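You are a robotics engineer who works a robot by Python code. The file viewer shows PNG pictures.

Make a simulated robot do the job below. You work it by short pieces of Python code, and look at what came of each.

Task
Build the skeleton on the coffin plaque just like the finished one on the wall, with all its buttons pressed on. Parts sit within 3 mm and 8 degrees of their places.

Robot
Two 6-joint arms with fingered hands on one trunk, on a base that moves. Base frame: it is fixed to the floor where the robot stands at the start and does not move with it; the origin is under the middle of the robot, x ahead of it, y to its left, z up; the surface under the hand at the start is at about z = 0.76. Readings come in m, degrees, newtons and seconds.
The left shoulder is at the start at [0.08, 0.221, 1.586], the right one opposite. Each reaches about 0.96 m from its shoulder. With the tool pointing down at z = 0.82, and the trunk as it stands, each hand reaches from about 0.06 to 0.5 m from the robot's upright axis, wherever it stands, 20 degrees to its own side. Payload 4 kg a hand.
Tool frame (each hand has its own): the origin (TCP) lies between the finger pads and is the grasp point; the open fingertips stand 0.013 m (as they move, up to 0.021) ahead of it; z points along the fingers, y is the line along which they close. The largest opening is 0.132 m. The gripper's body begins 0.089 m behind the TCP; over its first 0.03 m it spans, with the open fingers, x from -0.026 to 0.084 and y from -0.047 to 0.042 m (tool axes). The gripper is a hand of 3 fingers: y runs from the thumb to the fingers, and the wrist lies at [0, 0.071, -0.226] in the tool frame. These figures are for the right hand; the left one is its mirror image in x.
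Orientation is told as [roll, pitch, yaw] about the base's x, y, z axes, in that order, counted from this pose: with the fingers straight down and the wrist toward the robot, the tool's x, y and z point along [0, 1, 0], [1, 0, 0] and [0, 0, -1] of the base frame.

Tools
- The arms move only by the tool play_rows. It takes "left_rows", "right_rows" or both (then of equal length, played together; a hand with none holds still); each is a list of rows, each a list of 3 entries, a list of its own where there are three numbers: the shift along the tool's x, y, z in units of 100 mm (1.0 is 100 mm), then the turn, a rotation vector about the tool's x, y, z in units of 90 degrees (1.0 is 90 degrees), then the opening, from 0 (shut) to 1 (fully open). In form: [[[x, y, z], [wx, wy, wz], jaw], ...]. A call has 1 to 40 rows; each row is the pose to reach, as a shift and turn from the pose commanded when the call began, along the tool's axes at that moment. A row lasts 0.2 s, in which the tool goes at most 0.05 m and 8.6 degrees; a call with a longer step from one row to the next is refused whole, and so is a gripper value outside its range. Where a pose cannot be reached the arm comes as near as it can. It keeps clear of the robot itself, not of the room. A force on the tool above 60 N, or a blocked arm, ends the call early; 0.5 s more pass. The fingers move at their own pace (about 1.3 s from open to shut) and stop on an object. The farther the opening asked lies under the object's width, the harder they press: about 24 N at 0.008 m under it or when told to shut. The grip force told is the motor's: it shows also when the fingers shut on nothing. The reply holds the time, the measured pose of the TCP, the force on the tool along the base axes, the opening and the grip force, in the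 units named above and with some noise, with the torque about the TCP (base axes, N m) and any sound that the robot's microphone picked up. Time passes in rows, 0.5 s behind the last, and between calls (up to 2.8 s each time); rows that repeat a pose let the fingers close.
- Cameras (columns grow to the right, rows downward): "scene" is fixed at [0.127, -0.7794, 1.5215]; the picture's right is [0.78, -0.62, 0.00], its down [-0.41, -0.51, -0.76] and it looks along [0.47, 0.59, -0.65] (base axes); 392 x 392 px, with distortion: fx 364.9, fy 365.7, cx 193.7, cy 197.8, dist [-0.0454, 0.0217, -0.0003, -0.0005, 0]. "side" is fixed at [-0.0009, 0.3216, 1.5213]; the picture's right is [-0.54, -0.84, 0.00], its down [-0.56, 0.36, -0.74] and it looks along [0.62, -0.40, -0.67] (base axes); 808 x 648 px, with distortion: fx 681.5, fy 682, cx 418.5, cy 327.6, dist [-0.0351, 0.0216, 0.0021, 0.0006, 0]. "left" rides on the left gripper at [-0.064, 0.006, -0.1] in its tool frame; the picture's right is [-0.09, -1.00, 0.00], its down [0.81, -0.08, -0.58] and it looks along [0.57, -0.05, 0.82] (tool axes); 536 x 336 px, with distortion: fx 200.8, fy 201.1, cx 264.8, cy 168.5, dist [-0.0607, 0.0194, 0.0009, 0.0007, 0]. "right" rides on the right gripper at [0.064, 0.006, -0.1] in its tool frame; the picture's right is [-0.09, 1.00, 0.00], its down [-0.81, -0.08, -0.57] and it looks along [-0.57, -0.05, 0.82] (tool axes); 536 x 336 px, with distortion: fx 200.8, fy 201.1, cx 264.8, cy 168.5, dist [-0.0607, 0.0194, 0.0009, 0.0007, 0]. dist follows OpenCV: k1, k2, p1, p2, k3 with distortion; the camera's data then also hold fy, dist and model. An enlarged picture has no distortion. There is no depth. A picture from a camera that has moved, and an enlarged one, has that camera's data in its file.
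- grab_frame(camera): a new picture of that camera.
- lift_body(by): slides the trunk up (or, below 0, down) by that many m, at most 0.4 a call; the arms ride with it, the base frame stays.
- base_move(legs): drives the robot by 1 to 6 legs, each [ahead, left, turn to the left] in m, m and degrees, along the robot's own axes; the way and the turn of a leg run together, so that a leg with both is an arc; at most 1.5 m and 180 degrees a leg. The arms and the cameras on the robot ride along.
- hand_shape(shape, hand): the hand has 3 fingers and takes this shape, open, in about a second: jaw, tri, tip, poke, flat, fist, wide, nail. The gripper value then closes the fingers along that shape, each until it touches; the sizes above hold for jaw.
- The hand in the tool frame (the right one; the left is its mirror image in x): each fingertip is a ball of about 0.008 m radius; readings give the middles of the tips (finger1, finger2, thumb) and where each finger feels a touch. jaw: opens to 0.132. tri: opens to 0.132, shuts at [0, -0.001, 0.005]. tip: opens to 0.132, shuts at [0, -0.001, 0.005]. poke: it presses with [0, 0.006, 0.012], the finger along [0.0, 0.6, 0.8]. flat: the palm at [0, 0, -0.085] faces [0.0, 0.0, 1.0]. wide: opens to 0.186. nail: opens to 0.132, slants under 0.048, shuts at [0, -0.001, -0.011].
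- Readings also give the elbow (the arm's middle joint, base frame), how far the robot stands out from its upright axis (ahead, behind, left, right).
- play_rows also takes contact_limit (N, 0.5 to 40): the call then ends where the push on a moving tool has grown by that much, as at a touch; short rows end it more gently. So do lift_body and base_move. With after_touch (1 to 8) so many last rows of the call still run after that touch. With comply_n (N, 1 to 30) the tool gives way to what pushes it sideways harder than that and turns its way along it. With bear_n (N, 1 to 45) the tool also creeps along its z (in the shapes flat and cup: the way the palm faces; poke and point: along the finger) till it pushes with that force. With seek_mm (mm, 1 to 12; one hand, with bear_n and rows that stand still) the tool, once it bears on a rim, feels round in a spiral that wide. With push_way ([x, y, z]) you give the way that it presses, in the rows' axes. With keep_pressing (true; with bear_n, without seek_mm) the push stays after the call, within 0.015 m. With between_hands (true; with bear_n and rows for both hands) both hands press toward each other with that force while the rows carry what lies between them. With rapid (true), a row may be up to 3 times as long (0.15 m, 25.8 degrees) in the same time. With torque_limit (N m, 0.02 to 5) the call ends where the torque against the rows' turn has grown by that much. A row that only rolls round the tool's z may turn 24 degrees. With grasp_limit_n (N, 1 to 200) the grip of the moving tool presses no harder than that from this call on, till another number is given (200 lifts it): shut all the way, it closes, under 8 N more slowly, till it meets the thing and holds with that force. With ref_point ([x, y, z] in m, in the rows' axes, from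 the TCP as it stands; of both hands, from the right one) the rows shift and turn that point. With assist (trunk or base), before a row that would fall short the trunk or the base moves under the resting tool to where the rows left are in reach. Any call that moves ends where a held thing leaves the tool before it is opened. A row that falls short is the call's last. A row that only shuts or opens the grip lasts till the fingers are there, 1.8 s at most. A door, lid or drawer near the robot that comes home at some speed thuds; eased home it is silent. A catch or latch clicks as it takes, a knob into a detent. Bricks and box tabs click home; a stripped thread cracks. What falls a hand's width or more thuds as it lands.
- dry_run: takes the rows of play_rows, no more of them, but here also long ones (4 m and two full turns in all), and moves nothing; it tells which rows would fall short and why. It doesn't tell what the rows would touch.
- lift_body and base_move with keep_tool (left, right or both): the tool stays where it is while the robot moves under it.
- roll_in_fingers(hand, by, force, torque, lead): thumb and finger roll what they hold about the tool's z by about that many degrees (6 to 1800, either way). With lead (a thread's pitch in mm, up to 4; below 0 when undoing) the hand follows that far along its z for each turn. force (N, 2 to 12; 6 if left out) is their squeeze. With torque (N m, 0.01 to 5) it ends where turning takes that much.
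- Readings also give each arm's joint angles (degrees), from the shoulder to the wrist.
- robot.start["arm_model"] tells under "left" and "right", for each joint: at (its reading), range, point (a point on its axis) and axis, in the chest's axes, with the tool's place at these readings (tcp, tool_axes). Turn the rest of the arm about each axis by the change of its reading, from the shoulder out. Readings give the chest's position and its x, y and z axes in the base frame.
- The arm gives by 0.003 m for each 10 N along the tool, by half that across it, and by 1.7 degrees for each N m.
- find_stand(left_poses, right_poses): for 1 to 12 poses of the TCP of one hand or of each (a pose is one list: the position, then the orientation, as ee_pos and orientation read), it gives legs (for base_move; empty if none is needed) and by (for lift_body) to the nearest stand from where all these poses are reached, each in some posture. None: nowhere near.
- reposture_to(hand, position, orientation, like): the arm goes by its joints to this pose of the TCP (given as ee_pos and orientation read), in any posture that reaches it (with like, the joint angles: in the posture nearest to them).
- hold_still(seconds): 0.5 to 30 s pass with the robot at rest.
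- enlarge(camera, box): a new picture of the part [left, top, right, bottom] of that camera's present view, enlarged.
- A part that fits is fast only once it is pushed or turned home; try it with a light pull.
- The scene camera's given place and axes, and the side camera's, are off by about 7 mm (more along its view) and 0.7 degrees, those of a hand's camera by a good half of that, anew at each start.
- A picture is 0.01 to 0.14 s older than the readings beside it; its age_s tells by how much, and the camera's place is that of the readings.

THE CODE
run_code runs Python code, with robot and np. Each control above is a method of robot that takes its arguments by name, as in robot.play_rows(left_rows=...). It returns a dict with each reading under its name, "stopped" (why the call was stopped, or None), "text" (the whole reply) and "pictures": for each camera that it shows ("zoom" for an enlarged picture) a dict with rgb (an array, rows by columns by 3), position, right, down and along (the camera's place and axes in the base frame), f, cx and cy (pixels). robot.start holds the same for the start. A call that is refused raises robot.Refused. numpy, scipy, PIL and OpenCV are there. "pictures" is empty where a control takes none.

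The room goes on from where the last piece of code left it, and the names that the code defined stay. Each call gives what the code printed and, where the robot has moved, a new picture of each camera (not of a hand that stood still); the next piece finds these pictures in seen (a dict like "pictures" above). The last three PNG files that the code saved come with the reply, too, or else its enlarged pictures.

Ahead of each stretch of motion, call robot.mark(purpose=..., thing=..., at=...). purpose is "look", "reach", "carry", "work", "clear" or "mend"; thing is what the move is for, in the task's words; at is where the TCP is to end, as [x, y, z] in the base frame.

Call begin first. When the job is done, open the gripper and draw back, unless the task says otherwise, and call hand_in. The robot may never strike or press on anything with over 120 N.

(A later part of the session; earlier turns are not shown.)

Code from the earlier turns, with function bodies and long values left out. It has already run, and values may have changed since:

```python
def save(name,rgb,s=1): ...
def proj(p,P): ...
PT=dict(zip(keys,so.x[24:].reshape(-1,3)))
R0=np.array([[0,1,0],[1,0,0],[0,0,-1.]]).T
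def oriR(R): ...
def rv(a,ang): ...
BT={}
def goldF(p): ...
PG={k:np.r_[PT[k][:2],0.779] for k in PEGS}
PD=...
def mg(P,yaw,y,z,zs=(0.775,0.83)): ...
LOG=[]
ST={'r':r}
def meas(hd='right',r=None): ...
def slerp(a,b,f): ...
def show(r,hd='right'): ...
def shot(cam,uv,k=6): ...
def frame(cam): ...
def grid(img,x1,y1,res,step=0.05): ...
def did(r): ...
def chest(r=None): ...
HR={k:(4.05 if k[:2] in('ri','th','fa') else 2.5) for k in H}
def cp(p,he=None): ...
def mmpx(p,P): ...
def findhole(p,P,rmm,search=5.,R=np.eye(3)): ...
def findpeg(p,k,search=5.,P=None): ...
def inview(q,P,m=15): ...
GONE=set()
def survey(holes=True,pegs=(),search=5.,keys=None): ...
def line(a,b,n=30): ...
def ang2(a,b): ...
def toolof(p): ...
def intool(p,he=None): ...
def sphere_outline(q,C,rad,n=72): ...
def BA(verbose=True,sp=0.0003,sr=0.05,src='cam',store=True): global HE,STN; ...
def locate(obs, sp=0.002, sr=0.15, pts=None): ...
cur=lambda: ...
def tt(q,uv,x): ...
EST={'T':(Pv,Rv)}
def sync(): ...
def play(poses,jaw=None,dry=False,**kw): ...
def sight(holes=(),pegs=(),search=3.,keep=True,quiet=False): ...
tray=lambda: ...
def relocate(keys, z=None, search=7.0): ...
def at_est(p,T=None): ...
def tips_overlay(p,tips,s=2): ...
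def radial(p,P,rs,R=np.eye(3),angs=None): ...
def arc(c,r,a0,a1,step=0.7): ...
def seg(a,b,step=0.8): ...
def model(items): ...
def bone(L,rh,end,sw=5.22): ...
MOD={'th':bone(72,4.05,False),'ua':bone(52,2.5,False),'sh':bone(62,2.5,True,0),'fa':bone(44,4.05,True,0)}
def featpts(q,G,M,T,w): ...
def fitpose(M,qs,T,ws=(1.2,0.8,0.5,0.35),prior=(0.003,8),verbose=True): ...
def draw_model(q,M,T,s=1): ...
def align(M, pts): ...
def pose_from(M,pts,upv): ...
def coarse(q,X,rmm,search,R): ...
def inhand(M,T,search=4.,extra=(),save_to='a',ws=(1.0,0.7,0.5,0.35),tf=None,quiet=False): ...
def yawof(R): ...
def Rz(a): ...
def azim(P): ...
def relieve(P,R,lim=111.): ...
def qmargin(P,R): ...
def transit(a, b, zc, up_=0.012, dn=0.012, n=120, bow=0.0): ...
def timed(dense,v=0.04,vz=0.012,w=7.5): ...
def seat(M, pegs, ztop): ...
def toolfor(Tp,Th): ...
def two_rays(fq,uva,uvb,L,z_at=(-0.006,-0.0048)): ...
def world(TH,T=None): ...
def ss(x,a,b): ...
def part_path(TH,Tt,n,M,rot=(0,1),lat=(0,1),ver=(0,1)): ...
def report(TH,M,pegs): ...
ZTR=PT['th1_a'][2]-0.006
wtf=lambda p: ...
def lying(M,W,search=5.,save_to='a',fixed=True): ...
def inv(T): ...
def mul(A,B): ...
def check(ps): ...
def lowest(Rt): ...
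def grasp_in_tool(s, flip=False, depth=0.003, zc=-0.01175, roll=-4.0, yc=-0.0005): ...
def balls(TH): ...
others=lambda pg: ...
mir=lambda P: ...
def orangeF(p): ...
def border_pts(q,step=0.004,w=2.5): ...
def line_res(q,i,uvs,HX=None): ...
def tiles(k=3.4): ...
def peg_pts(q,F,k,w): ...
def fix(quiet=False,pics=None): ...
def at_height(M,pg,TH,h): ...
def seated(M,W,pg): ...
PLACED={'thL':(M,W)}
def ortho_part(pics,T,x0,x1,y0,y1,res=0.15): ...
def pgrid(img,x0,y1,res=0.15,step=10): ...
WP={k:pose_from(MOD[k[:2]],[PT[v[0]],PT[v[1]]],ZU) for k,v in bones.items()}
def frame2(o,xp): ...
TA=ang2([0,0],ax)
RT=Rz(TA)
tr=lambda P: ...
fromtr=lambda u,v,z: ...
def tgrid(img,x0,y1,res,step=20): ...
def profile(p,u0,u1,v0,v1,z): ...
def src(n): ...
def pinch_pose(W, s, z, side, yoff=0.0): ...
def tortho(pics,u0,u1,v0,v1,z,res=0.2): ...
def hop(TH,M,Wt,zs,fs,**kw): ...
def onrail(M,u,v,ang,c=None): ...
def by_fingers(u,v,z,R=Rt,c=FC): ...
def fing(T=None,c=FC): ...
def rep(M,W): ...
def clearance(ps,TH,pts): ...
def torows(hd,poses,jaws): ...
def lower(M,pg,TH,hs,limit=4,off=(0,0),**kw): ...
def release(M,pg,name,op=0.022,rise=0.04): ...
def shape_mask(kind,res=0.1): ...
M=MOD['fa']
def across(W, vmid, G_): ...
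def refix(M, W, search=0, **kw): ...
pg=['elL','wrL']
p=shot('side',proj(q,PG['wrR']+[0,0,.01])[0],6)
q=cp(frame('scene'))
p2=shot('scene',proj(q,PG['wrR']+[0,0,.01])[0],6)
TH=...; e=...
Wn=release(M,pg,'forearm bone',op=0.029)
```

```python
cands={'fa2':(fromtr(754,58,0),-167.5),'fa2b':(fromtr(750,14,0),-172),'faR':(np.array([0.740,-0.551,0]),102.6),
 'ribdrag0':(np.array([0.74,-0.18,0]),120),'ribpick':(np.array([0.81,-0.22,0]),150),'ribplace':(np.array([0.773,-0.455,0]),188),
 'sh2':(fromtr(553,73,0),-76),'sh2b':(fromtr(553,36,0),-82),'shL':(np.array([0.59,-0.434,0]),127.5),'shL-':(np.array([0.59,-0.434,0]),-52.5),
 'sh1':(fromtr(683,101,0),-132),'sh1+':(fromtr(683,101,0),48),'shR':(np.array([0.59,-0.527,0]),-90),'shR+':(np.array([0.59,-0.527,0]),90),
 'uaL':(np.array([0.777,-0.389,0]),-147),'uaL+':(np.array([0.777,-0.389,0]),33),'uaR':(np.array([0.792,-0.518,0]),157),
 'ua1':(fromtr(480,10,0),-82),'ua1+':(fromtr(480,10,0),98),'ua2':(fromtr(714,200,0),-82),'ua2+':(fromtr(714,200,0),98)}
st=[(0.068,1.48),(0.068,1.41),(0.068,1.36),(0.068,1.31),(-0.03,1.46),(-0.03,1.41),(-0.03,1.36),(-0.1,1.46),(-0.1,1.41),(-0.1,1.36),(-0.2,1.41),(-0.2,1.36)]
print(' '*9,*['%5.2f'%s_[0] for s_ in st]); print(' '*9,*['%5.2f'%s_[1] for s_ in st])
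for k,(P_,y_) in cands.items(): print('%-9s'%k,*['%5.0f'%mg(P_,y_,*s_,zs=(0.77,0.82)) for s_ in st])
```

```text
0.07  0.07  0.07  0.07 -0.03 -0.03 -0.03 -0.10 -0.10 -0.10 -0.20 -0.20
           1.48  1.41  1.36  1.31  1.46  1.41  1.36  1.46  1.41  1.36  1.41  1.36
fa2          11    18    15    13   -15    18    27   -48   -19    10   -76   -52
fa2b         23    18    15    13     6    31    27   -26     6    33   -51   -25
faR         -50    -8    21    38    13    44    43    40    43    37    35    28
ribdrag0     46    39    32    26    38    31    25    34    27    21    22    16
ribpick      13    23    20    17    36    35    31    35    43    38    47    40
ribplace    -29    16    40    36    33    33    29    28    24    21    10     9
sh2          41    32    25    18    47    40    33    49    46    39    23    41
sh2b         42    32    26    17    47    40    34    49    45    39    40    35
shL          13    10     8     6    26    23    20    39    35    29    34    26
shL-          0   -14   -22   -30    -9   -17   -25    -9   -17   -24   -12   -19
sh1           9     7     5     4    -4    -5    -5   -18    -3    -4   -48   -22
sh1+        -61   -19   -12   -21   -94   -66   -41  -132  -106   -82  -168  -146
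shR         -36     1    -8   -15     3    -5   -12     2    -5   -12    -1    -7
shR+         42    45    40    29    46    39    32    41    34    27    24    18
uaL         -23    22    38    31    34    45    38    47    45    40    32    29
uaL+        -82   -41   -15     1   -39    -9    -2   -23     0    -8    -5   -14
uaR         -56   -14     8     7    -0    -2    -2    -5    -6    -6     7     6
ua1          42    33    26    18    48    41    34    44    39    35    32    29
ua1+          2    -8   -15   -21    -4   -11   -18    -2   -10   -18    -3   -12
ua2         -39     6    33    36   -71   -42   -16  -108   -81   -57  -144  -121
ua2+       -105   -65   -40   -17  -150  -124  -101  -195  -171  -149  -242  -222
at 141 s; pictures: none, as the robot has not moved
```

```python
W=WP['fa2']=inhand(M,WP['fa2'],search=0,tf=wtf,quiet=True,save_to=None) if False else WP['fa2']
G_=grasp_in_tool(0.0415,flip=True,roll=4.,depth=0.0015); Tg=toolfor(W,G_); print(Tg[0],oriR(Tg[1]),qmargin(*Tg))
Th=(Tg[0]+[0,0,0.070],Tg[1])
ps=timed(transit(EST['T'],Th,0.82),v=0.047,vz=0.014); check(ps)
robot.mark(purpose='reach',thing='forearm bone',at=Tg[0].tolist())
r=play(ps,jaw=0.028)
m0=meas(); r=did(robot.lift_body(by=-0.05)); show(r); EST['T']=(EST['T'][0]+[0,0,-0.05],EST['T'][1])
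o=sight(tray(),search=5)
Wn=inhand(M,W,search=3,tf=wtf); rep(M,Wn); print(r['right_fingertips'])
tl=[wtf(p) for p in tiles()]
save('b',tortho(tl,690,810,-30,120,ZTR+0.008,0.17))
```

```text
[0.7386 0.1578 0.7677] [   6.4759   -3.9746 -167.9838] 23.80421399906041
rows 14 margin 17.5 end 17.5 max tilt 7.6 | every row is in reach
t 145.3 stop None pos [0.7412, 0.1579, 0.8386] ori [6.7, -4.0, -167.9] F [-0.4, 0.7, -0.6] open 0.0293 grip 0.0 chest 1.4106
   > right joints allow a turn about the tool's z of: [80.0, -10.0]
t 146.4 stop None pos [0.7418, 0.1562, 0.7901] ori [6.7, -4.0, -167.9] F [0.5, -0.8, 0.3] open 0.0293 grip 0.1 chest 1.3616
seen ['ua1_a', 'ua2_a', 'ua2_b', 'sh2_a'] pose [0.739  0.1566 0.79  ] [   6.67   -3.85 -167.89] vs est [ 0.4  -1.21  2.23] err px 0.11
fit n 215 inl 0.99 med 0.23 sd mm [0.01 0.05 0.09] deg [0.06 0.13 0.02]
centre [735.41 178.6  778.47] up (deg) [-0.8  6.2] axis -77.56
[([750.87, 100.51], 7.13), ([754.49, 56.92], 11.91)] lean [0.  6.3]
[[0.0117, 0.023, -0.0111], [-0.0115, 0.0219, -0.0109], [0.0007, -0.0233, -0.0123]]
at 146 s; pictures: scene, right, left, side, a.png, b.png
```

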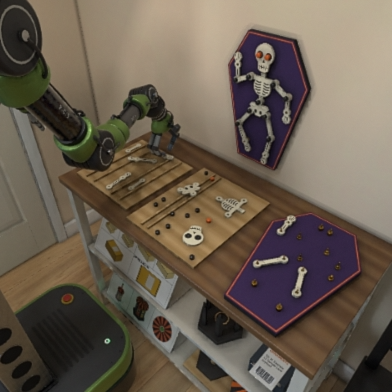

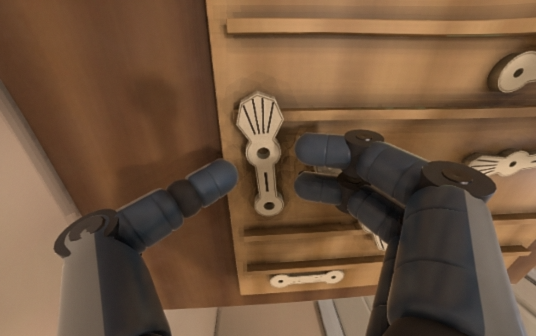

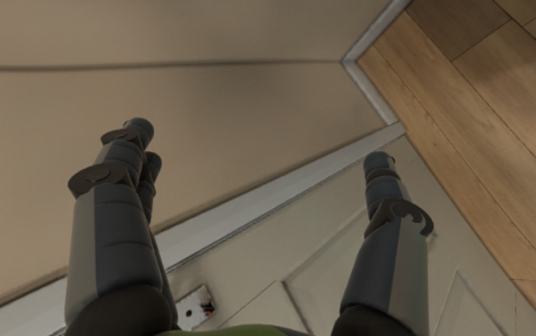

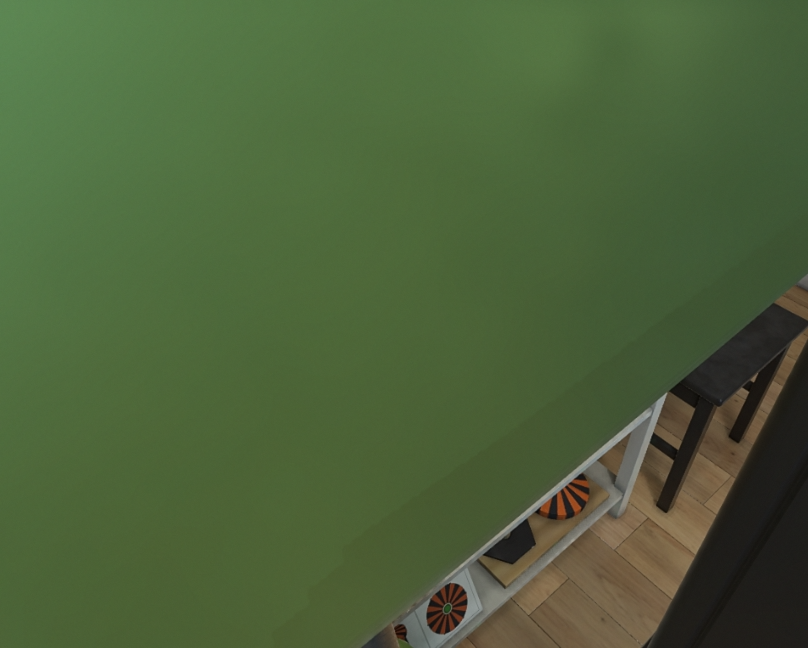

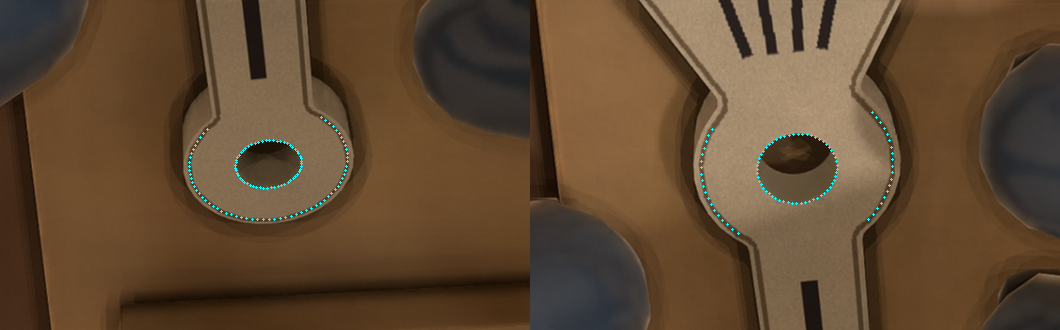

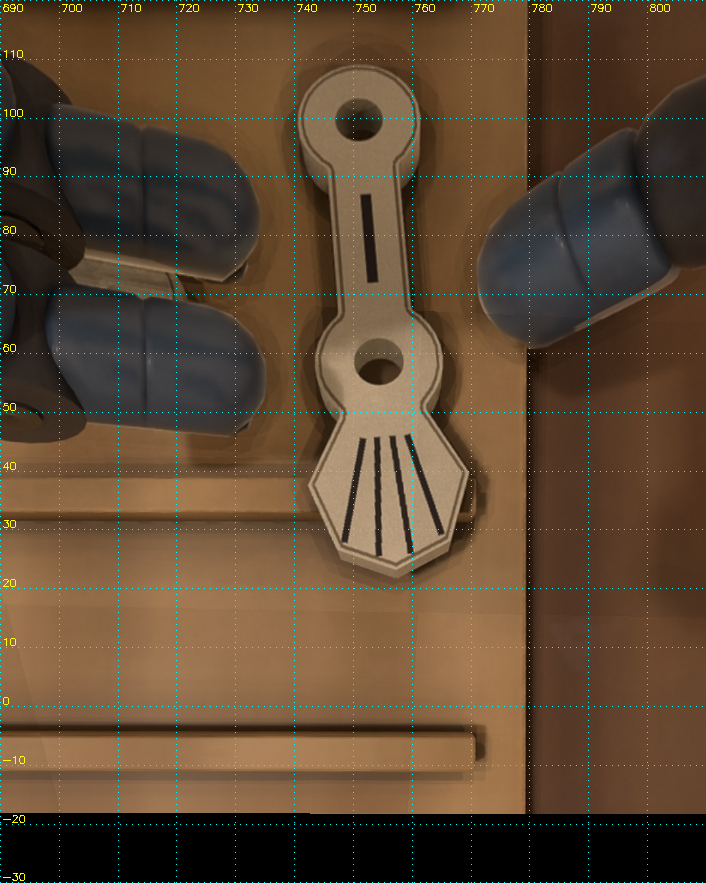

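```python
W=WP['fa2']=Wn; Tg=toolfor(W,G_); a=EST['T']
ps=[(np.r_[Tg[0][:2],z],Tg[1]) for z in (a[0][2]-0.005,a[0][2]-0.011,Tg[0][2]+0.006,Tg[0][2]+0.003,Tg[0][2]+0.001,Tg[0][2]-0.001,Tg[0][2]-0.002)]
r=play(ps,contact_limit=3.)
TH=refix(M,W); balls(TH)
def tipsw(r=None):
    r=r or ST['r']; print('tips',np.round([np.r_[tr(EST['T'][0]+EST['T'][1]@np.array(c_)),(EST['T'][0]+EST['T'][1]@np.array(c_))[2]*1000-ZTR*1000] for c_ in r['right_fingertips']],1).tolist())
tipsw()
```

```text
t 148.3 stop stopped in row 7 (right hand): the force on the tool changed by as much as was asked; the commanded pose now lies on the row's line, as far along as the tool got pos [0.7419, 0.1585, 0.7693] ori [6.1, -4.5, -168.1] F [0.6, -0.3, 2.3] open 0.028 grip 0.0 chest 1.3616
   > right_touch: [-, -, [-0.0054, -0.0209, -0.0013]]
   > right joints allow a turn about the tool's z of: [70.0, -10.0]
   > stopped in row 7 (right hand): the force on the tool changed by as much as was asked; the commanded pose now lies on the row's line, as far along as the tool got
fit n 208 inl 0.98 med 0.26 sd mm [0.05 0.01 0.06] deg [0.11 0.05 0.02]
centre [-19.58   0.53 -10.76] up (deg) [-0.25  3.9 ] axis -0.2
refix [ 0.45 -0.47  0.67] tcp [754.05  58.14] 0.89
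balls in part [[53.2, -22.5, 1.7], [30.0, -21.3, 1.6], [42.4, 23.8, -0.2]]
tips [[732.9, 46.1, 14.9], [732.1, 69.1, 12.2], [778.1, 60.5, 11.3]]
at 148 s; pictures: scene, right, side, a.png
```

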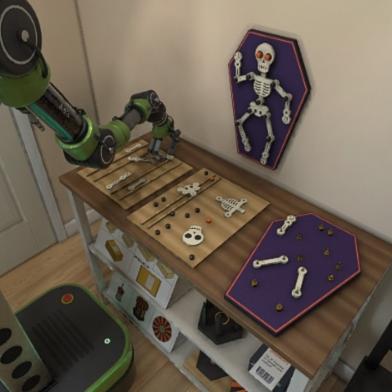

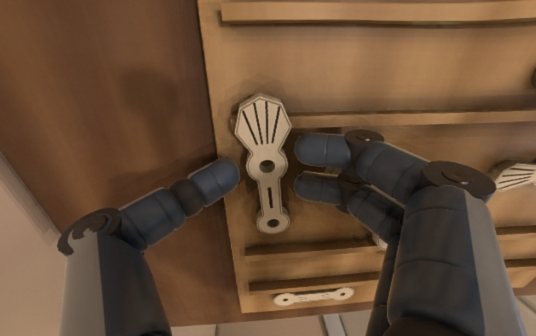

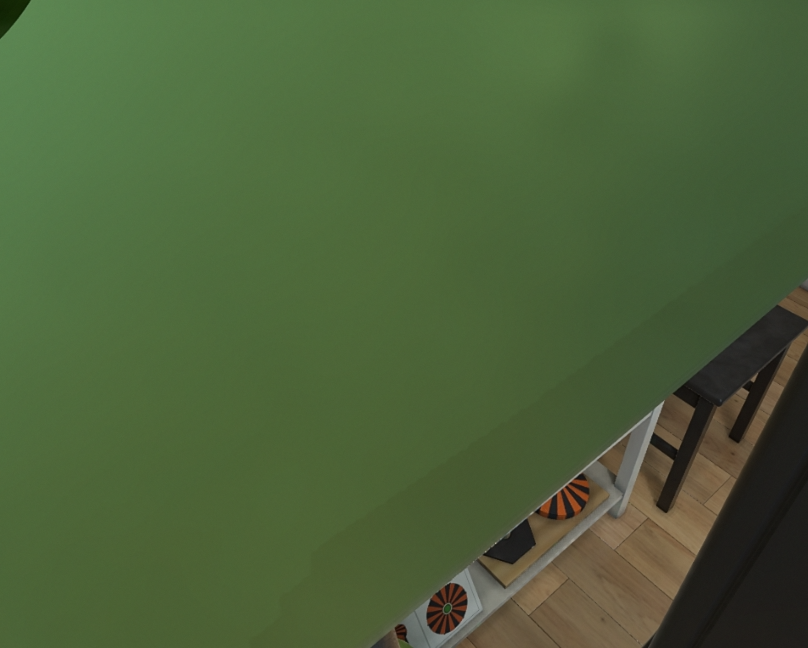

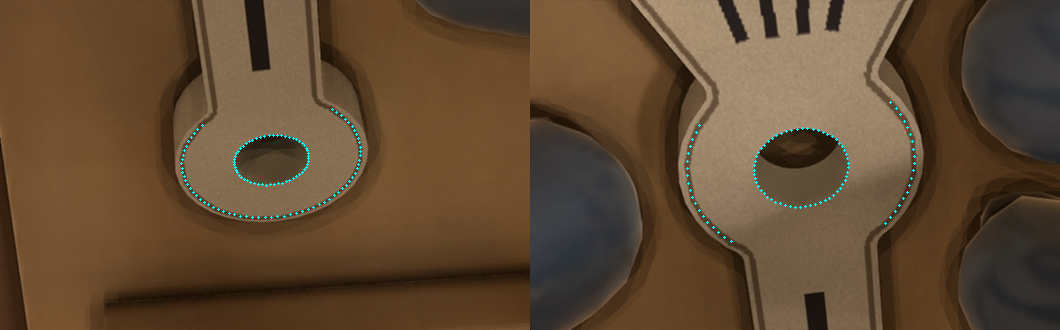

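```python
a=EST['T']
Rn=slerp((a[0],Rz(-167.7)@R0),(a[0],toolfor(W,grasp_in_tool(0.0415,flip=True,roll=0.))[1]),0.25)[1]
Cc=fromtr(754.2,59.6,ZTR-0.0012+0.012)    # middle of the three balls
b=(Cc-Rn@[0,-0.0003,-0.012],Rn); print(np.round(tr(b[0]),2),(b[0][2]-ZTR)*1000,oriR(Rn))
r=play([b,b],jaw=[0.026,0.0],grasp_limit_n=6,bear_n=4)
o=sight([k for k in tray() if k[:3]!='fa2'],keep=False)
TH=inhand(M,mul(inv(EST['T']),W),search=5); balls(TH); rep(M,world(TH)); tipsw()
```

```text
[753.9   59.25] -1.1948088513052957 [   1.5599   -0.1357 -167.6755]
t 150.4 stop None pos [0.7407, 0.1587, 0.7666] ori [1.8, -0.4, -167.6] F [-0.4, 0.2, 4.0] open 0.0183 grip 5.8 chest 1.3613
   > right_touch: [[0.0076, 0.0119, -0.0112], [-0.0121, 0.0383, -0.0089], [0.0006, -0.0079, -0.0144]]
   > right joints allow a turn about the tool's z of: [90.0, -10.0]
seen ['ua2_a', 'ua2_b'] pose [0.7387 0.1599 0.7666] [   1.73   -0.41 -167.48] vs est [ 0.36  1.33 -0.55] err px 0.02
fit n 182 inl 0.97 med 0.23 sd mm [0.06 0.01 0.07] deg [0.1  0.05 0.02]
centre [-18.88   1.48 -12.27] up (deg) [-4.45 -0.25] axis 0.32
balls in part [[52.8, -15.3, -2.6], [28.5, -14.4, -0.3], [41.1, 16.2, -0.1]]
[([748.67, 100.62], 6.97), ([752.15, 57.02], 11.71)] lean [0.1 6.2]
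tips [[737.5, 46.9, 10.2], [736.6, 71.3, 9.9], [768.1, 61.1, 11.1]]
at 150 s; pictures: scene, right, side, a.png
```

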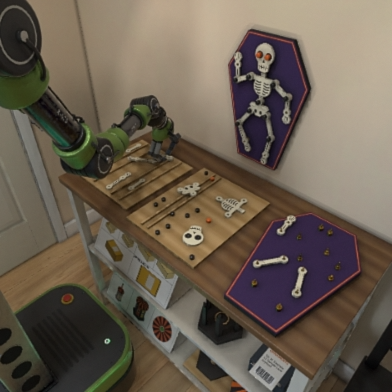

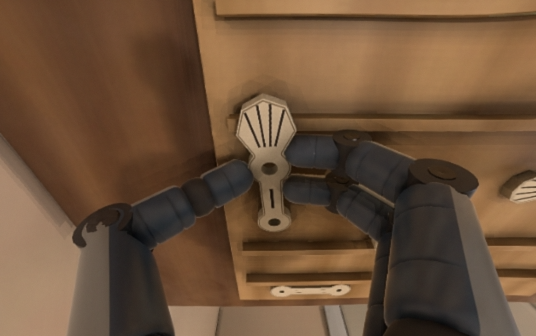

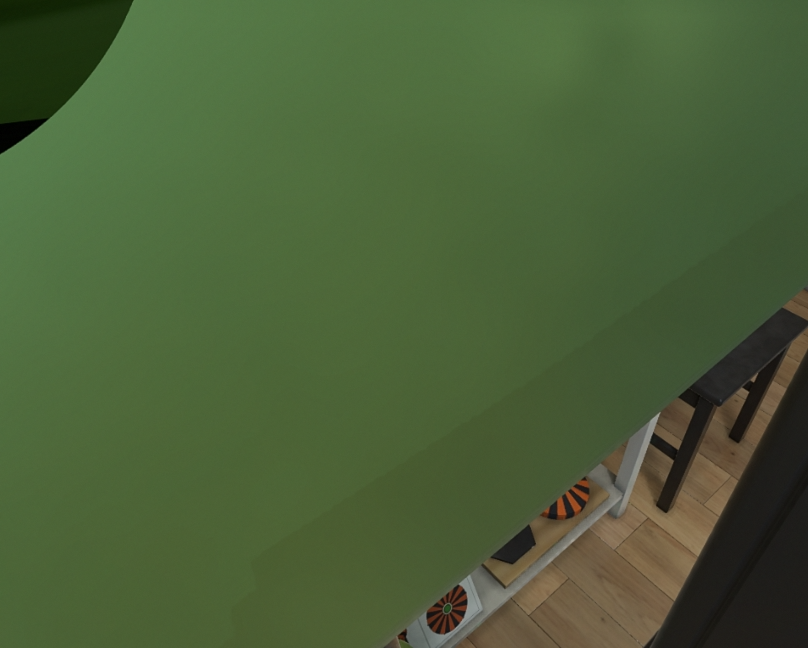

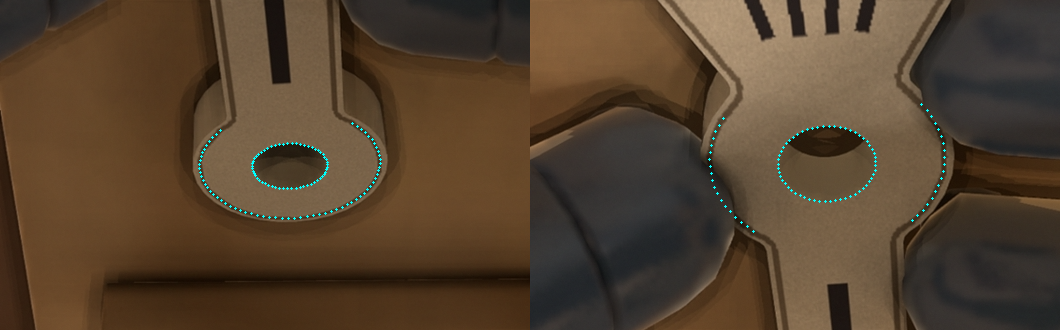

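```python
a=EST['T']; Rn=Rz(TA-180)@R0
b=(fromtr(747,13.9,a[0][2]),Rn); ps=[]
for dz,f in zip([7,13,14.5,14.5,12.5,7.5,4.6],[0,0.1,0.45,0.82,0.99,1,1]):
    P,R=slerp(a,b,f); ps.append((P+[0,0,dz/1000],R))
check(ps)
robot.mark(purpose='carry',thing='forearm bone',at=b[0].tolist())
r=play(ps); GONE.add('fa2')
o=sight(tray(),keep=False)
TH=inhand(M,TH,search=5); balls(TH); rep(M,world(TH)); tipsw(); print(np.round(tr(EST['T'][0]),2),(EST['T'][0][2]-ZTR)*1000)
save('r',frame('right')['rgb'],2)
```

```text
rows 7 margin 17.7 end 18.4 max tilt 1.8 | every row is in reach
t 152.2 stop None pos [0.7398, 0.1131, 0.7707] ori [-0.3, -0.1, -172.7] F [-0.4, -0.4, 1.1] open 0.0161 grip 5.9 chest 1.3614
   > right_touch: [[0.009, 0.0119, -0.0114], [-0.0105, 0.0077, -0.0118], [0.0015, -0.0075, -0.0126]]
   > right joints allow a turn about the tool's z of: [130.0, -10.0]
seen ['ua2_a', 'ua2_b'] pose [0.7376 0.1131 0.7692] [  -0.17   -0.01 -172.63] vs est [-0.81 -0.48 -1.99] err px 0.01
fit n 203 inl 0.98 med 0.23 sd mm [0.06 0.01 0.06] deg [0.11 0.05 0.02]
centre [-18.9    1.33 -13.46] up (deg) [ 0.01 -0.06] axis 1.81
balls in part [[52.5, -14.5, -1.9], [29.8, -13.8, -2.2], [40.6, 16.5, -1.0]]
[([745.71, 54.37], 13.84), ([744.08, 10.41], 13.7)] lean [ 0.1 -0.2]
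tips [[729.3, 2.5, 11.8], [730.8, 25.1, 11.6], [760.7, 13.2, 12.6]]
[746.13  13.53] 0.25173916724330336
at 152 s; pictures: scene, right, side, a.png, r.png
```

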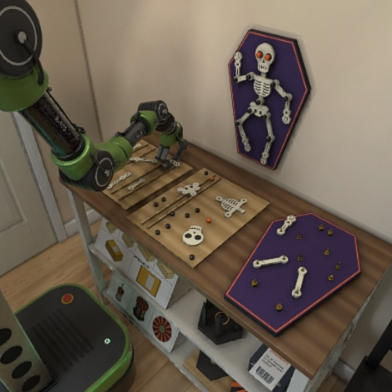

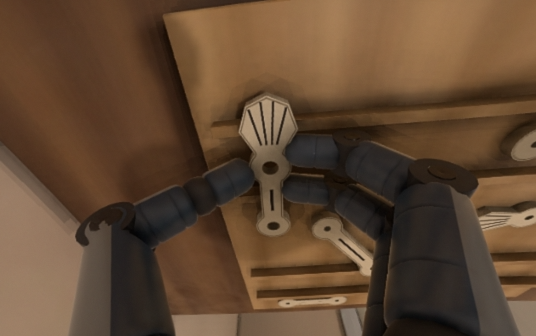

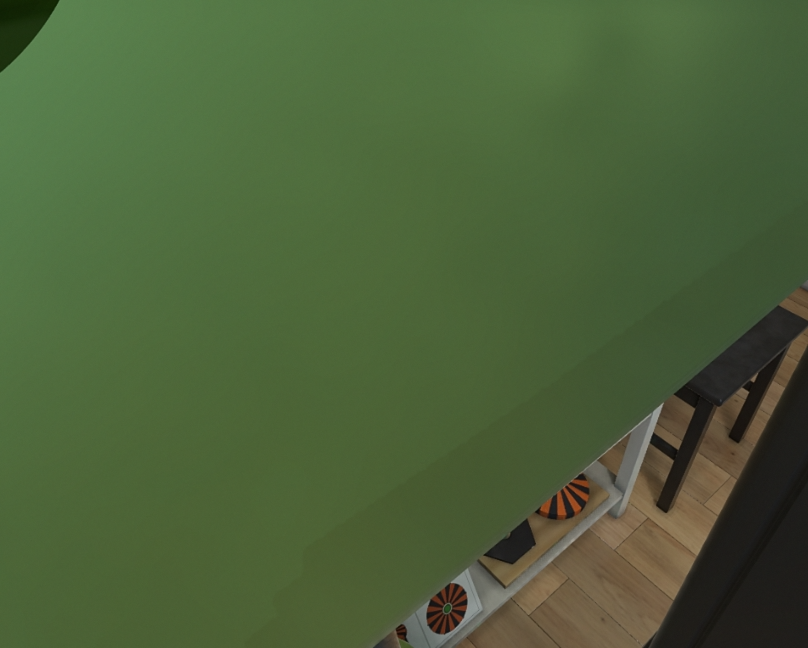

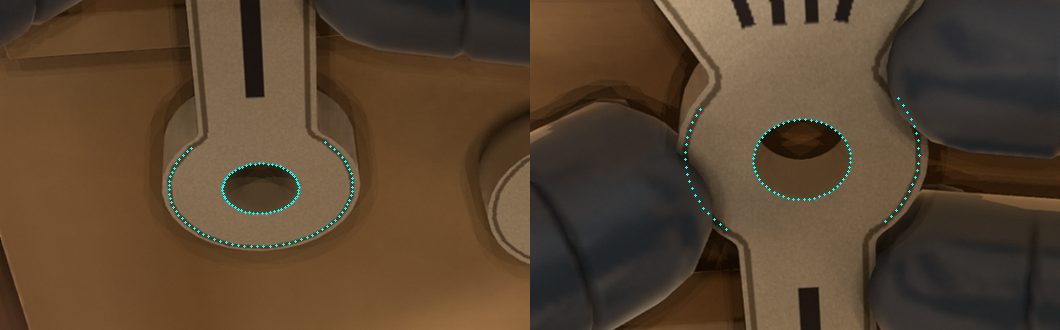

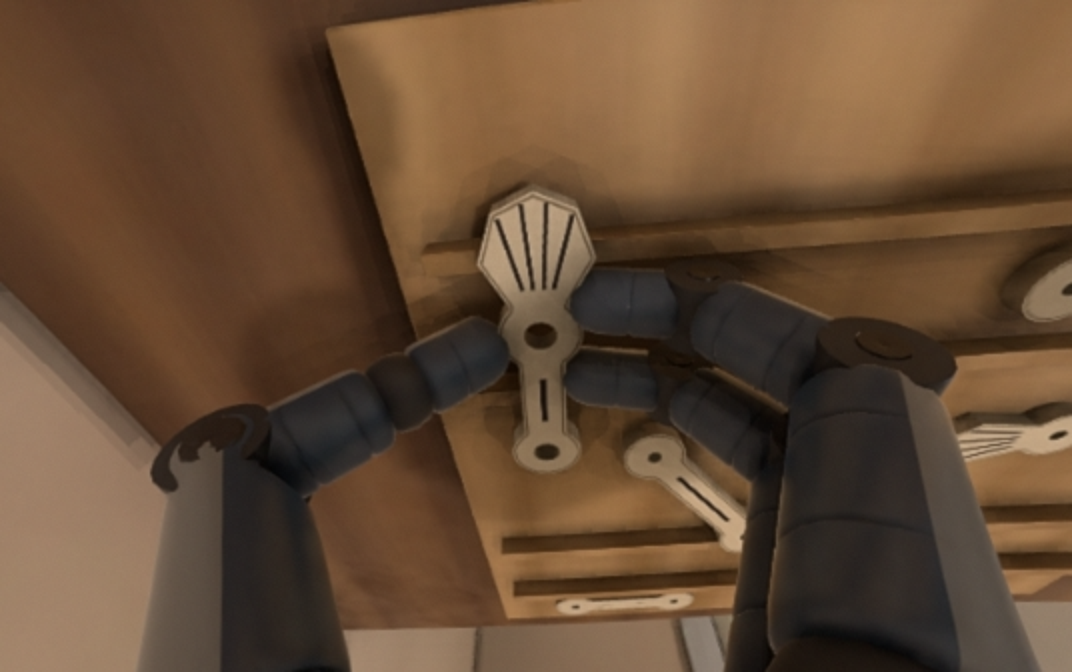

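```python
a=EST['T']
ps=[(a[0]+RT@[0,0.0002,0]+[0,0,-dz/1000],a[1]) for dz in (1.2,2.2,2.8)]
robot.mark(purpose='work',thing='forearm bone',at=ps[-1][0].tolist())
r=play(ps)
TH=inhand(M,TH,search=0,ws=(2,1.2,0.7,0.5,0.35)); balls(TH)
pg=['elR','wrR']
Tq=at_height(M,pg,TH,28.5); print(Tq[0],oriR(Tq[1]))
ps=timed(transit(EST['T'],Tq,0.825),v=0.045,vz=0.014,w=7.8); check(ps)
```

```text
t 153.1 stop None pos [0.7389, 0.112, 0.7672] ori [-0.3, -0.1, -172.7] F [0.8, -0.4, 3.2] open 0.016 grip 5.7 chest 1.3614
   > right_touch: [[0.008, 0.0123, -0.0123], [-0.0148, 0.0109, -0.0108], [0.0012, -0.0081, -0.0138]]
   > right joints allow a turn about the tool's z of: [130.0, -10.0]
fit n 206 inl 0.97 med 0.24 sd mm [0.06 0.01 0.06] deg [0.1  0.05 0.01]
centre [-19.3    1.33 -15.85] up (deg) [0.07 0.17] axis 1.81
balls in part [[53.5, -14.6, -3.8], [30.2, -13.8, -4.5], [41.7, 15.6, -2.2]]
[ 0.7423 -0.553   0.7966] [  0.0735  -0.1707 104.4832]
rows 22 margin 16.3 end 32.2 max tilt 0.2 | every row is in reach
at 153 s; pictures: scene, side, a.png
```

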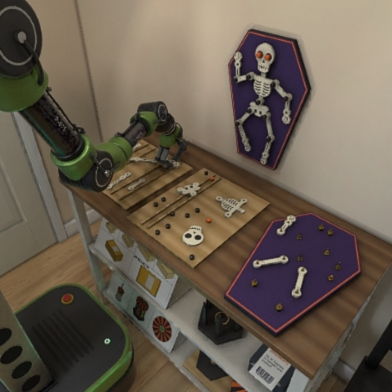

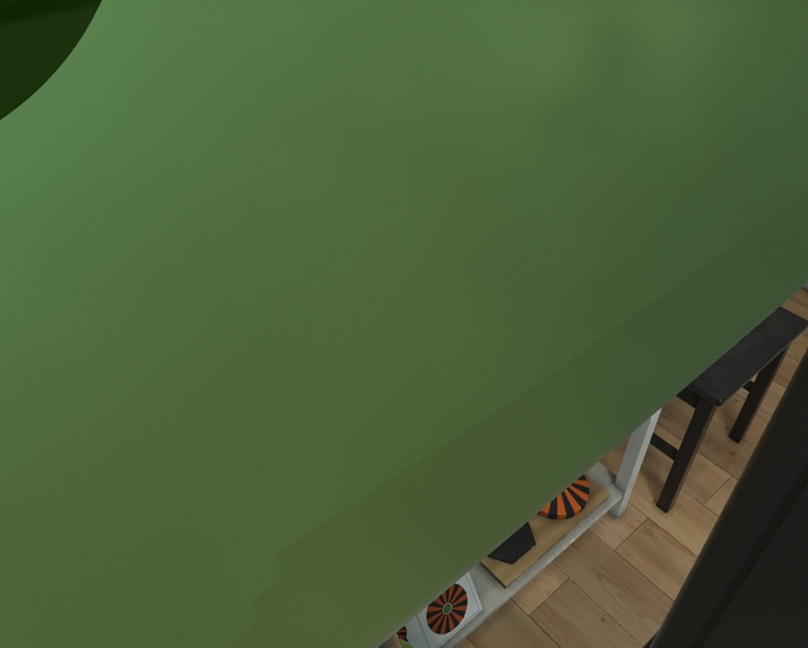

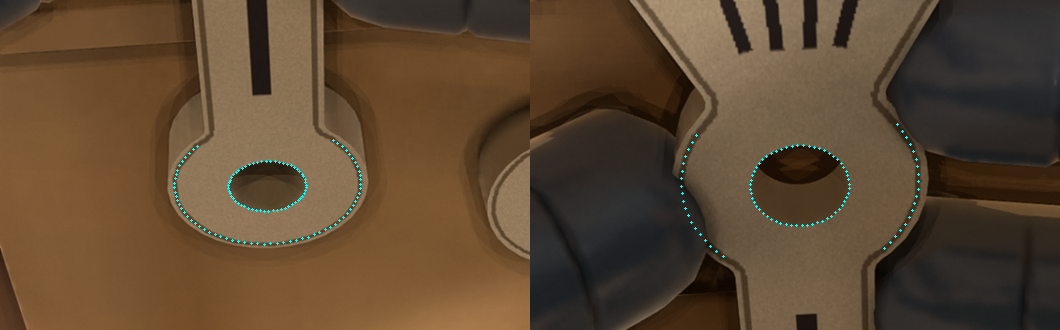

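```python
robot.mark(purpose='carry',thing='forearm bone',at=at_height(M,pg,TH,8)[0].tolist())
r=play(ps)
fix(); TH=inhand(M,TH,search=5); balls(TH); e=report(TH,M,pg)
```

```text
t 158.9 stop None pos [0.7433, -0.5539, 0.7972] ori [0.0, -0.1, 104.5] F [0.2, -0.4, 0.1] open 0.0153 grip 3.9 chest 1.3623
   > right_touch: [[0.01, 0.0105, -0.011], [-0.0107, 0.008, -0.0114], [0.0014, -0.0072, -0.0124]]
   > right joints allow a turn about the tool's z of: [30.0, -30.0]
fix: lines [0, 1, 3] pegs ['eyeL', 'eyeR', 'shR', 'sp'] med 0.16 sd [0.1  0.05 0.09] pose [ 0.7417 -0.5526  0.7962] [ -0.15  -0.08 104.48] vs est [-0.59  0.41 -0.39]
fit n 207 inl 0.97 med 0.22 sd mm [0.06 0.01 0.06] deg [0.1  0.05 0.01]
centre [-19.85   1.4  -15.15] up (deg) [1.09 3.68] axis 2.17
balls in part [[54.9, -14.9, -2.3], [31.0, -13.9, -2.8], [42.2, 15.7, -2.0]]
underside holes vs pegs [[0.1, 0.15, 28.04], [0.07, 0.43, 26.98]] tilt [-2.1   3.17]
at 159 s; pictures: scene, right, side, a.png
```

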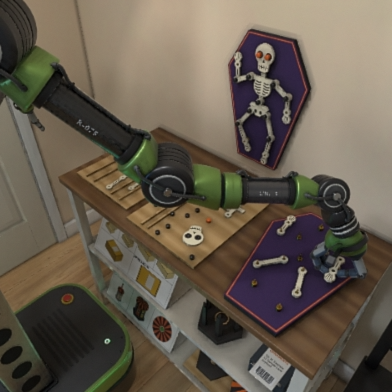

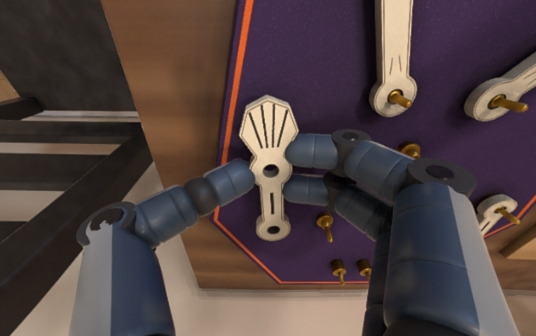

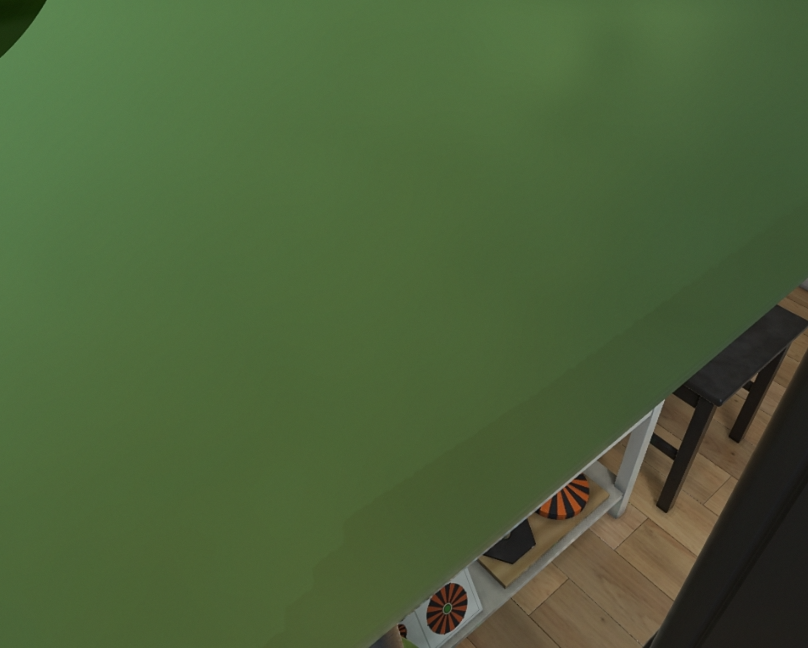

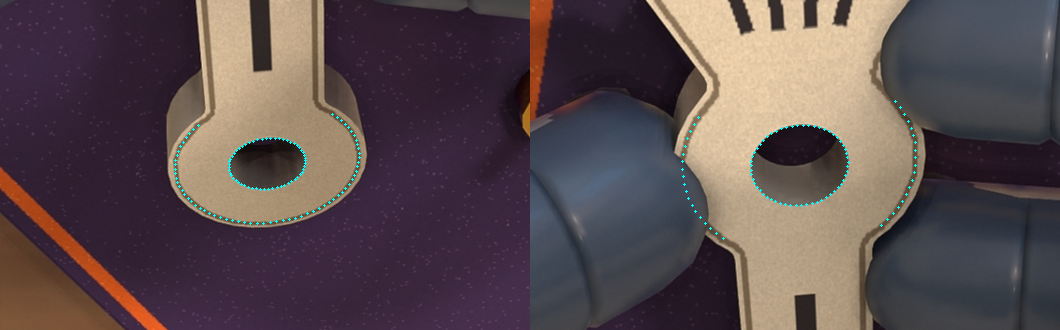

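```python
r=lower(M,pg,TH,[26.5,24.5,21,18,15.3])
fix(); TH=inhand(M,TH,search=0); e=report(TH,M,pg)
if np.linalg.norm(e[:,:2],axis=1).max()<1.3:
    r=lower(M,pg,TH,[e[:,2].mean()-0.3,13,11,9.3,7.8],limit=2.5)
    fix(); TH=inhand(M,TH,search=0); e=report(TH,M,pg)
```

```text
t 160.4 stop None pos [0.7443, -0.5534, 0.7848] ori [1.2, -3.9, 105.1] F [0.7, 0.6, -1.0] open 0.0153 grip 4.3 chest 1.3623
   > right_touch: [[0.0102, 0.0106, -0.0104], [-0.0111, 0.0076, -0.0115], [0.0, -0.0078, -0.0131]]
   > right joints allow a turn about the tool's z of: [20.0, -30.0]
fix: lines [0, 1, 3] pegs ['shR', 'sp'] med 0.16 sd [0.12 0.05 0.14] pose [ 0.7418 -0.5522  0.7852] [  1.23  -3.76 104.97] vs est [0.47 0.33 0.77]
fit n 207 inl 0.98 med 0.21 sd mm [0.06 0.01 0.06] deg [0.1  0.05 0.01]
centre [-19.86   1.41 -15.12] up (deg) [1.1  3.71] axis 2.16
underside holes vs pegs [[0.47, 0.42, 15.96], [0.52, 0.33, 16.06]] tilt [ 0.14 -0.02]
t 162.0 stop None pos [0.7438, -0.5543, 0.7757] ori [1.3, -3.8, 104.9] F [-0.6, -0.9, -0.2] open 0.0152 grip 4.2 chest 1.3623
   > right_touch: [[0.011, 0.0106, -0.0113], [-0.0102, 0.0086, -0.0127], [0.0014, -0.0077, -0.0119]]
   > right joints allow a turn about the tool's z of: [20.0, -30.0]
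fix: lines [0, 1] pegs ['shR'] med 0.12 sd [0.18 0.12 0.24] pose [ 0.7412 -0.5525  0.7756] [  1.2   -3.77 104.97] vs est [-0.13  0.06 -1.36]
fit n 190 inl 0.97 med 0.2 sd mm [0.06 0.01 0.06] deg [0.1  0.05 0.01]
centre [-19.86   1.41 -15.12] up (deg) [1.18 3.74] axis 2.16
underside holes vs pegs [[-0.14, 0.14, 6.41], [-0.1, 0.05, 6.42]] tilt [ 0.03 -0.02]
at 162 s; pictures: scene, right, side, a.png
```

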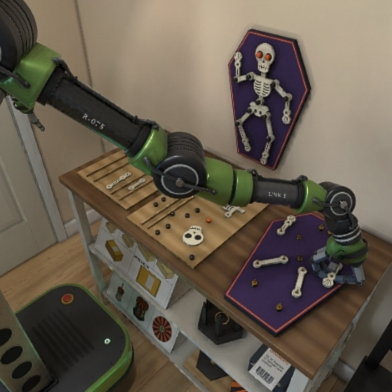

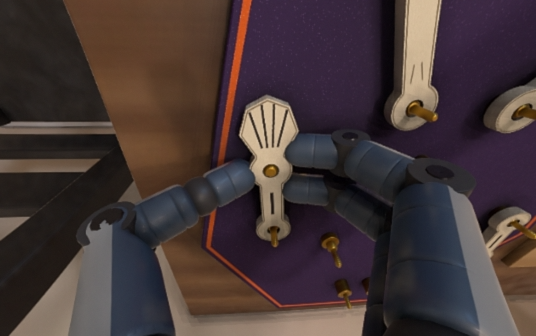

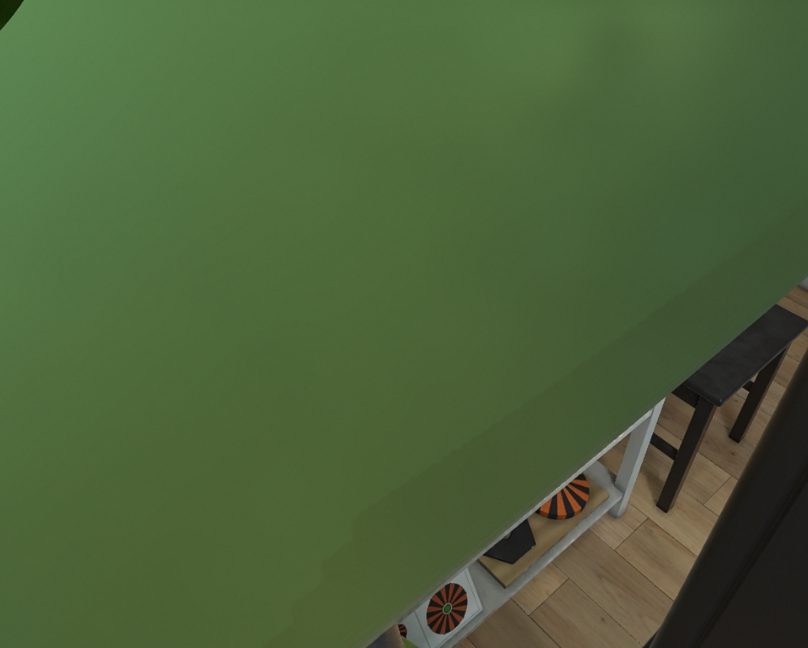

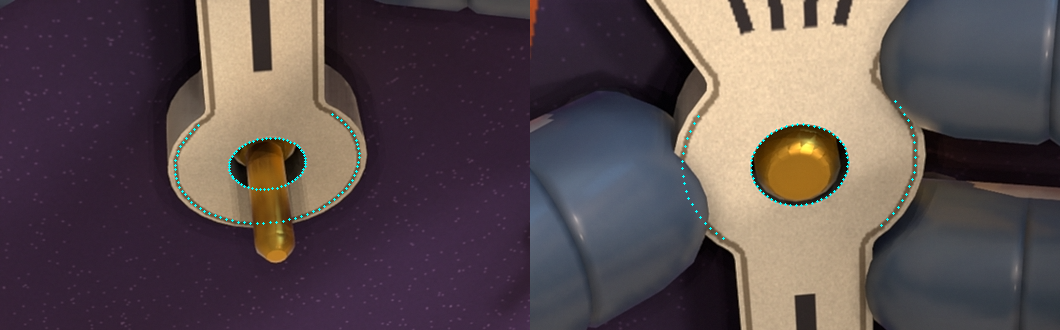

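```python
Wn=release(M,pg,'forearm bone',op=0.028); PLACED['faR']=(M,Wn)
print({k:np.round(v[0],4) for k,v in WP.items()})
print([k for k in HR]); print({k:np.round(PT[k],4) for k in HR if k[:2] in ('ri','pe','sk')})
print([ (k,np.round(tr(PT[k]),1)) for k in HR if k[:2] in ('ri','pe','sk')])
print([np.round(tr(np.r_[x,0]),1) for x in ([0.5025,-0.298],[0.835,-0.243])]); print({k:np.round(tr(np.r_[v[:2],0]),0) for k,v in BT.items()})
```

```text
t 164.5 stop None pos [0.7428, -0.5528, 0.8169] ori [1.2, -3.8, 104.8] F [0.6, 0.3, -0.3] open 0.028 grip 0.0 chest 1.3623
   > right joints allow a turn about the tool's z of: [30.0, -30.0]
fix: lines [0, 1, 3] pegs ['eyeL', 'eyeR', 'shR', 'sp'] med 0.12 sd [0.09 0.07 0.11] pose [ 0.7411 -0.5515  0.8164] [  1.19  -3.75 104.94] vs est [-0.05  0.91  0.8 ]
fit n 196 inl 0.94 med 0.24 sd mm [0.06 0.02 0.11] deg [0.18 0.09 0.02]
centre [ 760.74 -547.07  788.59] up (deg) [-0.14 -0.1 ] axis -167.85
SEATED? underside holes vs pegs [[0.15, -0.35, 4.7], [0.08, 0.06, 4.58]] tilt [-0.14 -0.1 ]
{'th1': array([0.7295, 0.0999, 0.7804]), 'th2': array([0.5983, 0.0432, 0.7749]), 'ua1': array([0.5979, 0.0945, 0.7749]), 'ua2': array([0.7074, 0.2911, 0.7749]), 'sh1': array([0.6937, 0.1639, 0.7762]), 'sh2': array([0.4945, 0.1354, 0.7749]), 'fa1': array([0.5309, 0.1906, 0.7829]), 'fa2': array([0.7307, 0.2   , 0.7761]), 'rib': array([ 0.7346, -0.1392,  0.7749]), 'pel': array([ 0.6894, -0.0393,  0.7829]), 'sk': array([ 0.5671, -0.2173,  0.775 ])}
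['rib_a', 'rib_b', 'rib_s', 'pel_a', 'pel_b', 'pel_s', 'th1_a', 'th1_b', 'th2_a', 'th2_b', 'ua1_a', 'ua1_b', 'ua2_a', 'ua2_b', 'sh1_k', 'sh1_a', 'sh2_k', 'sh2_a', 'fa1_e', 'fa1_w', 'fa2_e', 'fa2_w']
{'rib_a': array([ 0.7882, -0.1963,  0.7749]), 'rib_b': array([ 0.7056, -0.2119,  0.7749]), 'rib_s': array([ 0.7346, -0.1392,  0.7749]), 'pel_a': array([ 0.7169, -0.0448,  0.7829]), 'pel_b': array([ 0.662 , -0.0338,  0.7829]), 'pel_s': array([ 0.6823, -0.0746,  0.7829])}
[('rib_a', array([ 754.9, -299.9])), ('rib_b', array([ 670.9, -304.3])), ('rib_s', array([ 709.4, -236.2])), ('pel_a', array([ 704.5, -140.3])), ('pel_b', array([ 651.5, -121.9])), ('pel_s', array([ 666.2, -165.2]))]
[array([ 458.2, -362.5]), array([ 795. , -352.4])]
{'b1': array([ 625., -220.]), 'b2': array([ 587., -215.]), 'b3': array([ 562., -177.]), 'b4': array([ 517., -206.]), 'b5': array([ 479., -203.]), 'b6': array([ 589., -108.]), 'b7': array([ 556., -108.]), 'b8': array([ 480., -337.]), 'b9': array([ 784., -112.]), 'o1': array([ 615., -276.]), 'o2': array([ 773., -150.])}
at 164 s; pictures: scene, right, side, a.png
```

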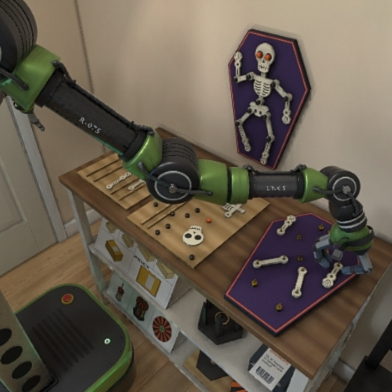

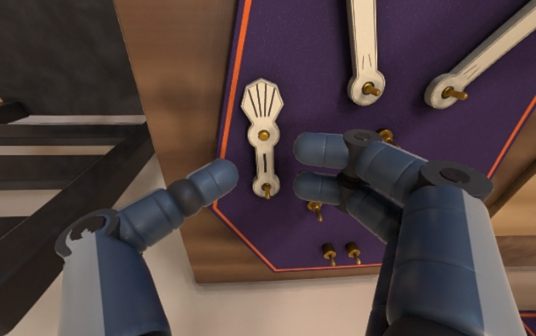

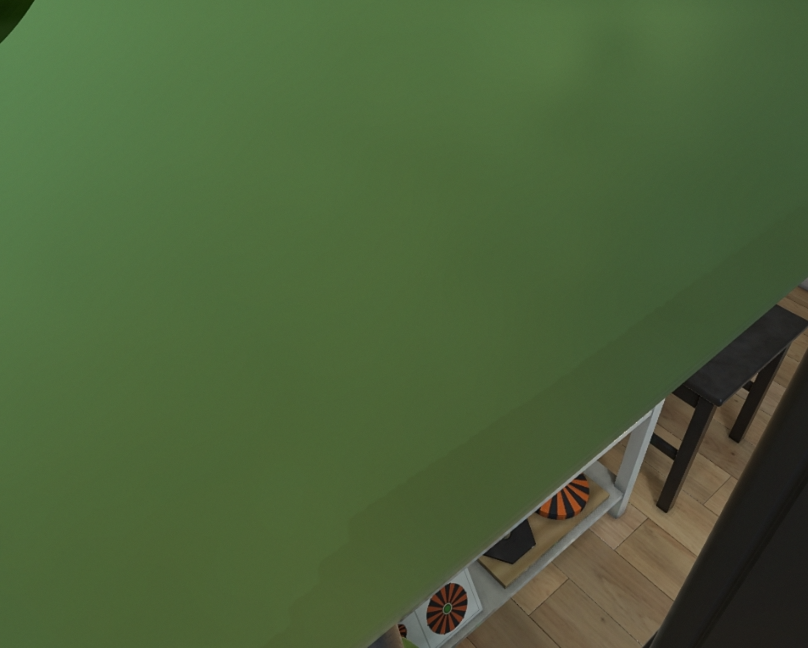

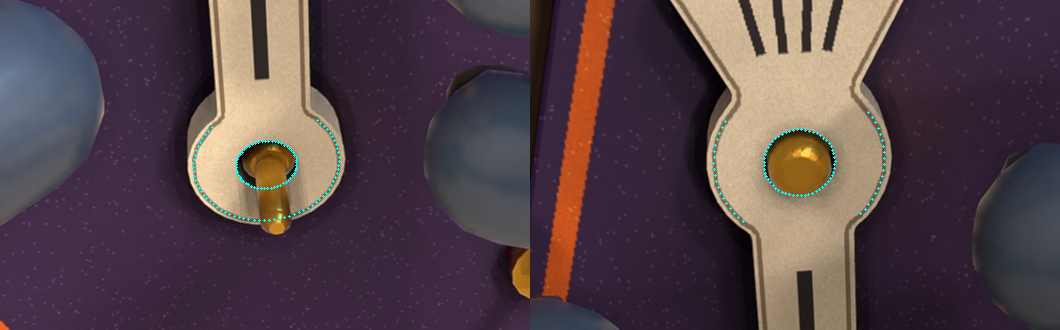

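```python
it=[(0,arc((0,0),4.05,0,360,0.45)),(0,arc((66,42),4.05,0,360,0.45)),(0,arc((66,-42),4.05,0,360,0.45)),
    (1,arc((0,0),9.72,50,310)),(1,arc((66,42),9.72,-40,220)),(1,arc((66,-42),9.72,140,400))]
m=model(it); m['holes']=np.array([[0,0,0],[66,42,0],[66,-42,0]])/1000; m['rh']=4.05; MOD['rib']=m; M=m; W=WP['rib']
def long_grasp(xm,ztop,roll=0.):
    # part along the closing line, its -x end at the fingers; xm: part x under the TCP
    R=rv([1,0,0],np.radians(roll))@np.array([[0,-1.,0],[-1,0,0],[0,0,-1]]); return np.array([0,-0.0005,ztop])-R@[xm,0,0],R
Tg=toolfor(W,long_grasp(0.0452,0.011)); print(Tg[0],oriR(Tg[1]))
Th=(Tg[0]+[0,0,0.022],Tg[1])
ps=timed(transit(EST['T'],Th,0.835),v=0.045,vz=0.014); check(ps)
js=[0.028+(0.110-0.028)*ss(i,1.5,len(ps)-3) for i in range(len(ps))]
robot.mark(purpose='reach',thing='ribcage',at=Tg[0].tolist())
r=play(ps,jaw=js,grasp_limit_n=200)
o=sight(tray(),search=5); print(r['right_fingertips'])
Wn=inhand(M,W,search=3,tf=wtf); rep(M,Wn)
tl=[wtf(p) for p in tiles()]
save('b',pgrid(ortho_part(tl,Wn,-30,130,-65,65,0.15),-30,65))
```

```text
[ 0.7429 -0.1831  0.7859] [  0.       0.     100.7648]
rows 13 margin 20.9 end 23.1 max tilt 3.9 | every row is in reach
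t 168.1 stop None pos [0.7477, -0.1849, 0.8097] ori [-0.2, 0.1, 100.6] F [-0.4, 0.4, 0.4] open 0.11 grip 0.0 chest 1.3622
   > right joints allow a turn about the tool's z of: [40.0, -60.0]
seen ['rib_a', 'rib_b', 'rib_s', 'pel_a', 'pel_s'] pose [ 0.7455 -0.1836  0.8085] [ -0.26   0.17 100.58] vs est [ 2.55 -0.5   0.56] err px 0.24
[[0.012, 0.0626, 0.0051], [-0.0113, 0.0631, 0.0052], [-0.0001, -0.0636, 0.0033]]
fit n 357 inl 0.97 med 0.22 sd mm [0.01 0.01 0.03] deg [0.06 0.04 0.01]
centre [ 742.75 -182.48  775.03] up (deg) [-0.01  0.05] axis -79.31
[([709.39, -236.18], 6.05), ([754.8, -299.88], 6.1), ([670.91, -304.29], 6.1)] lean [-0.  0.]
at 168 s; pictures: scene, right, side, a.png, b.png
```

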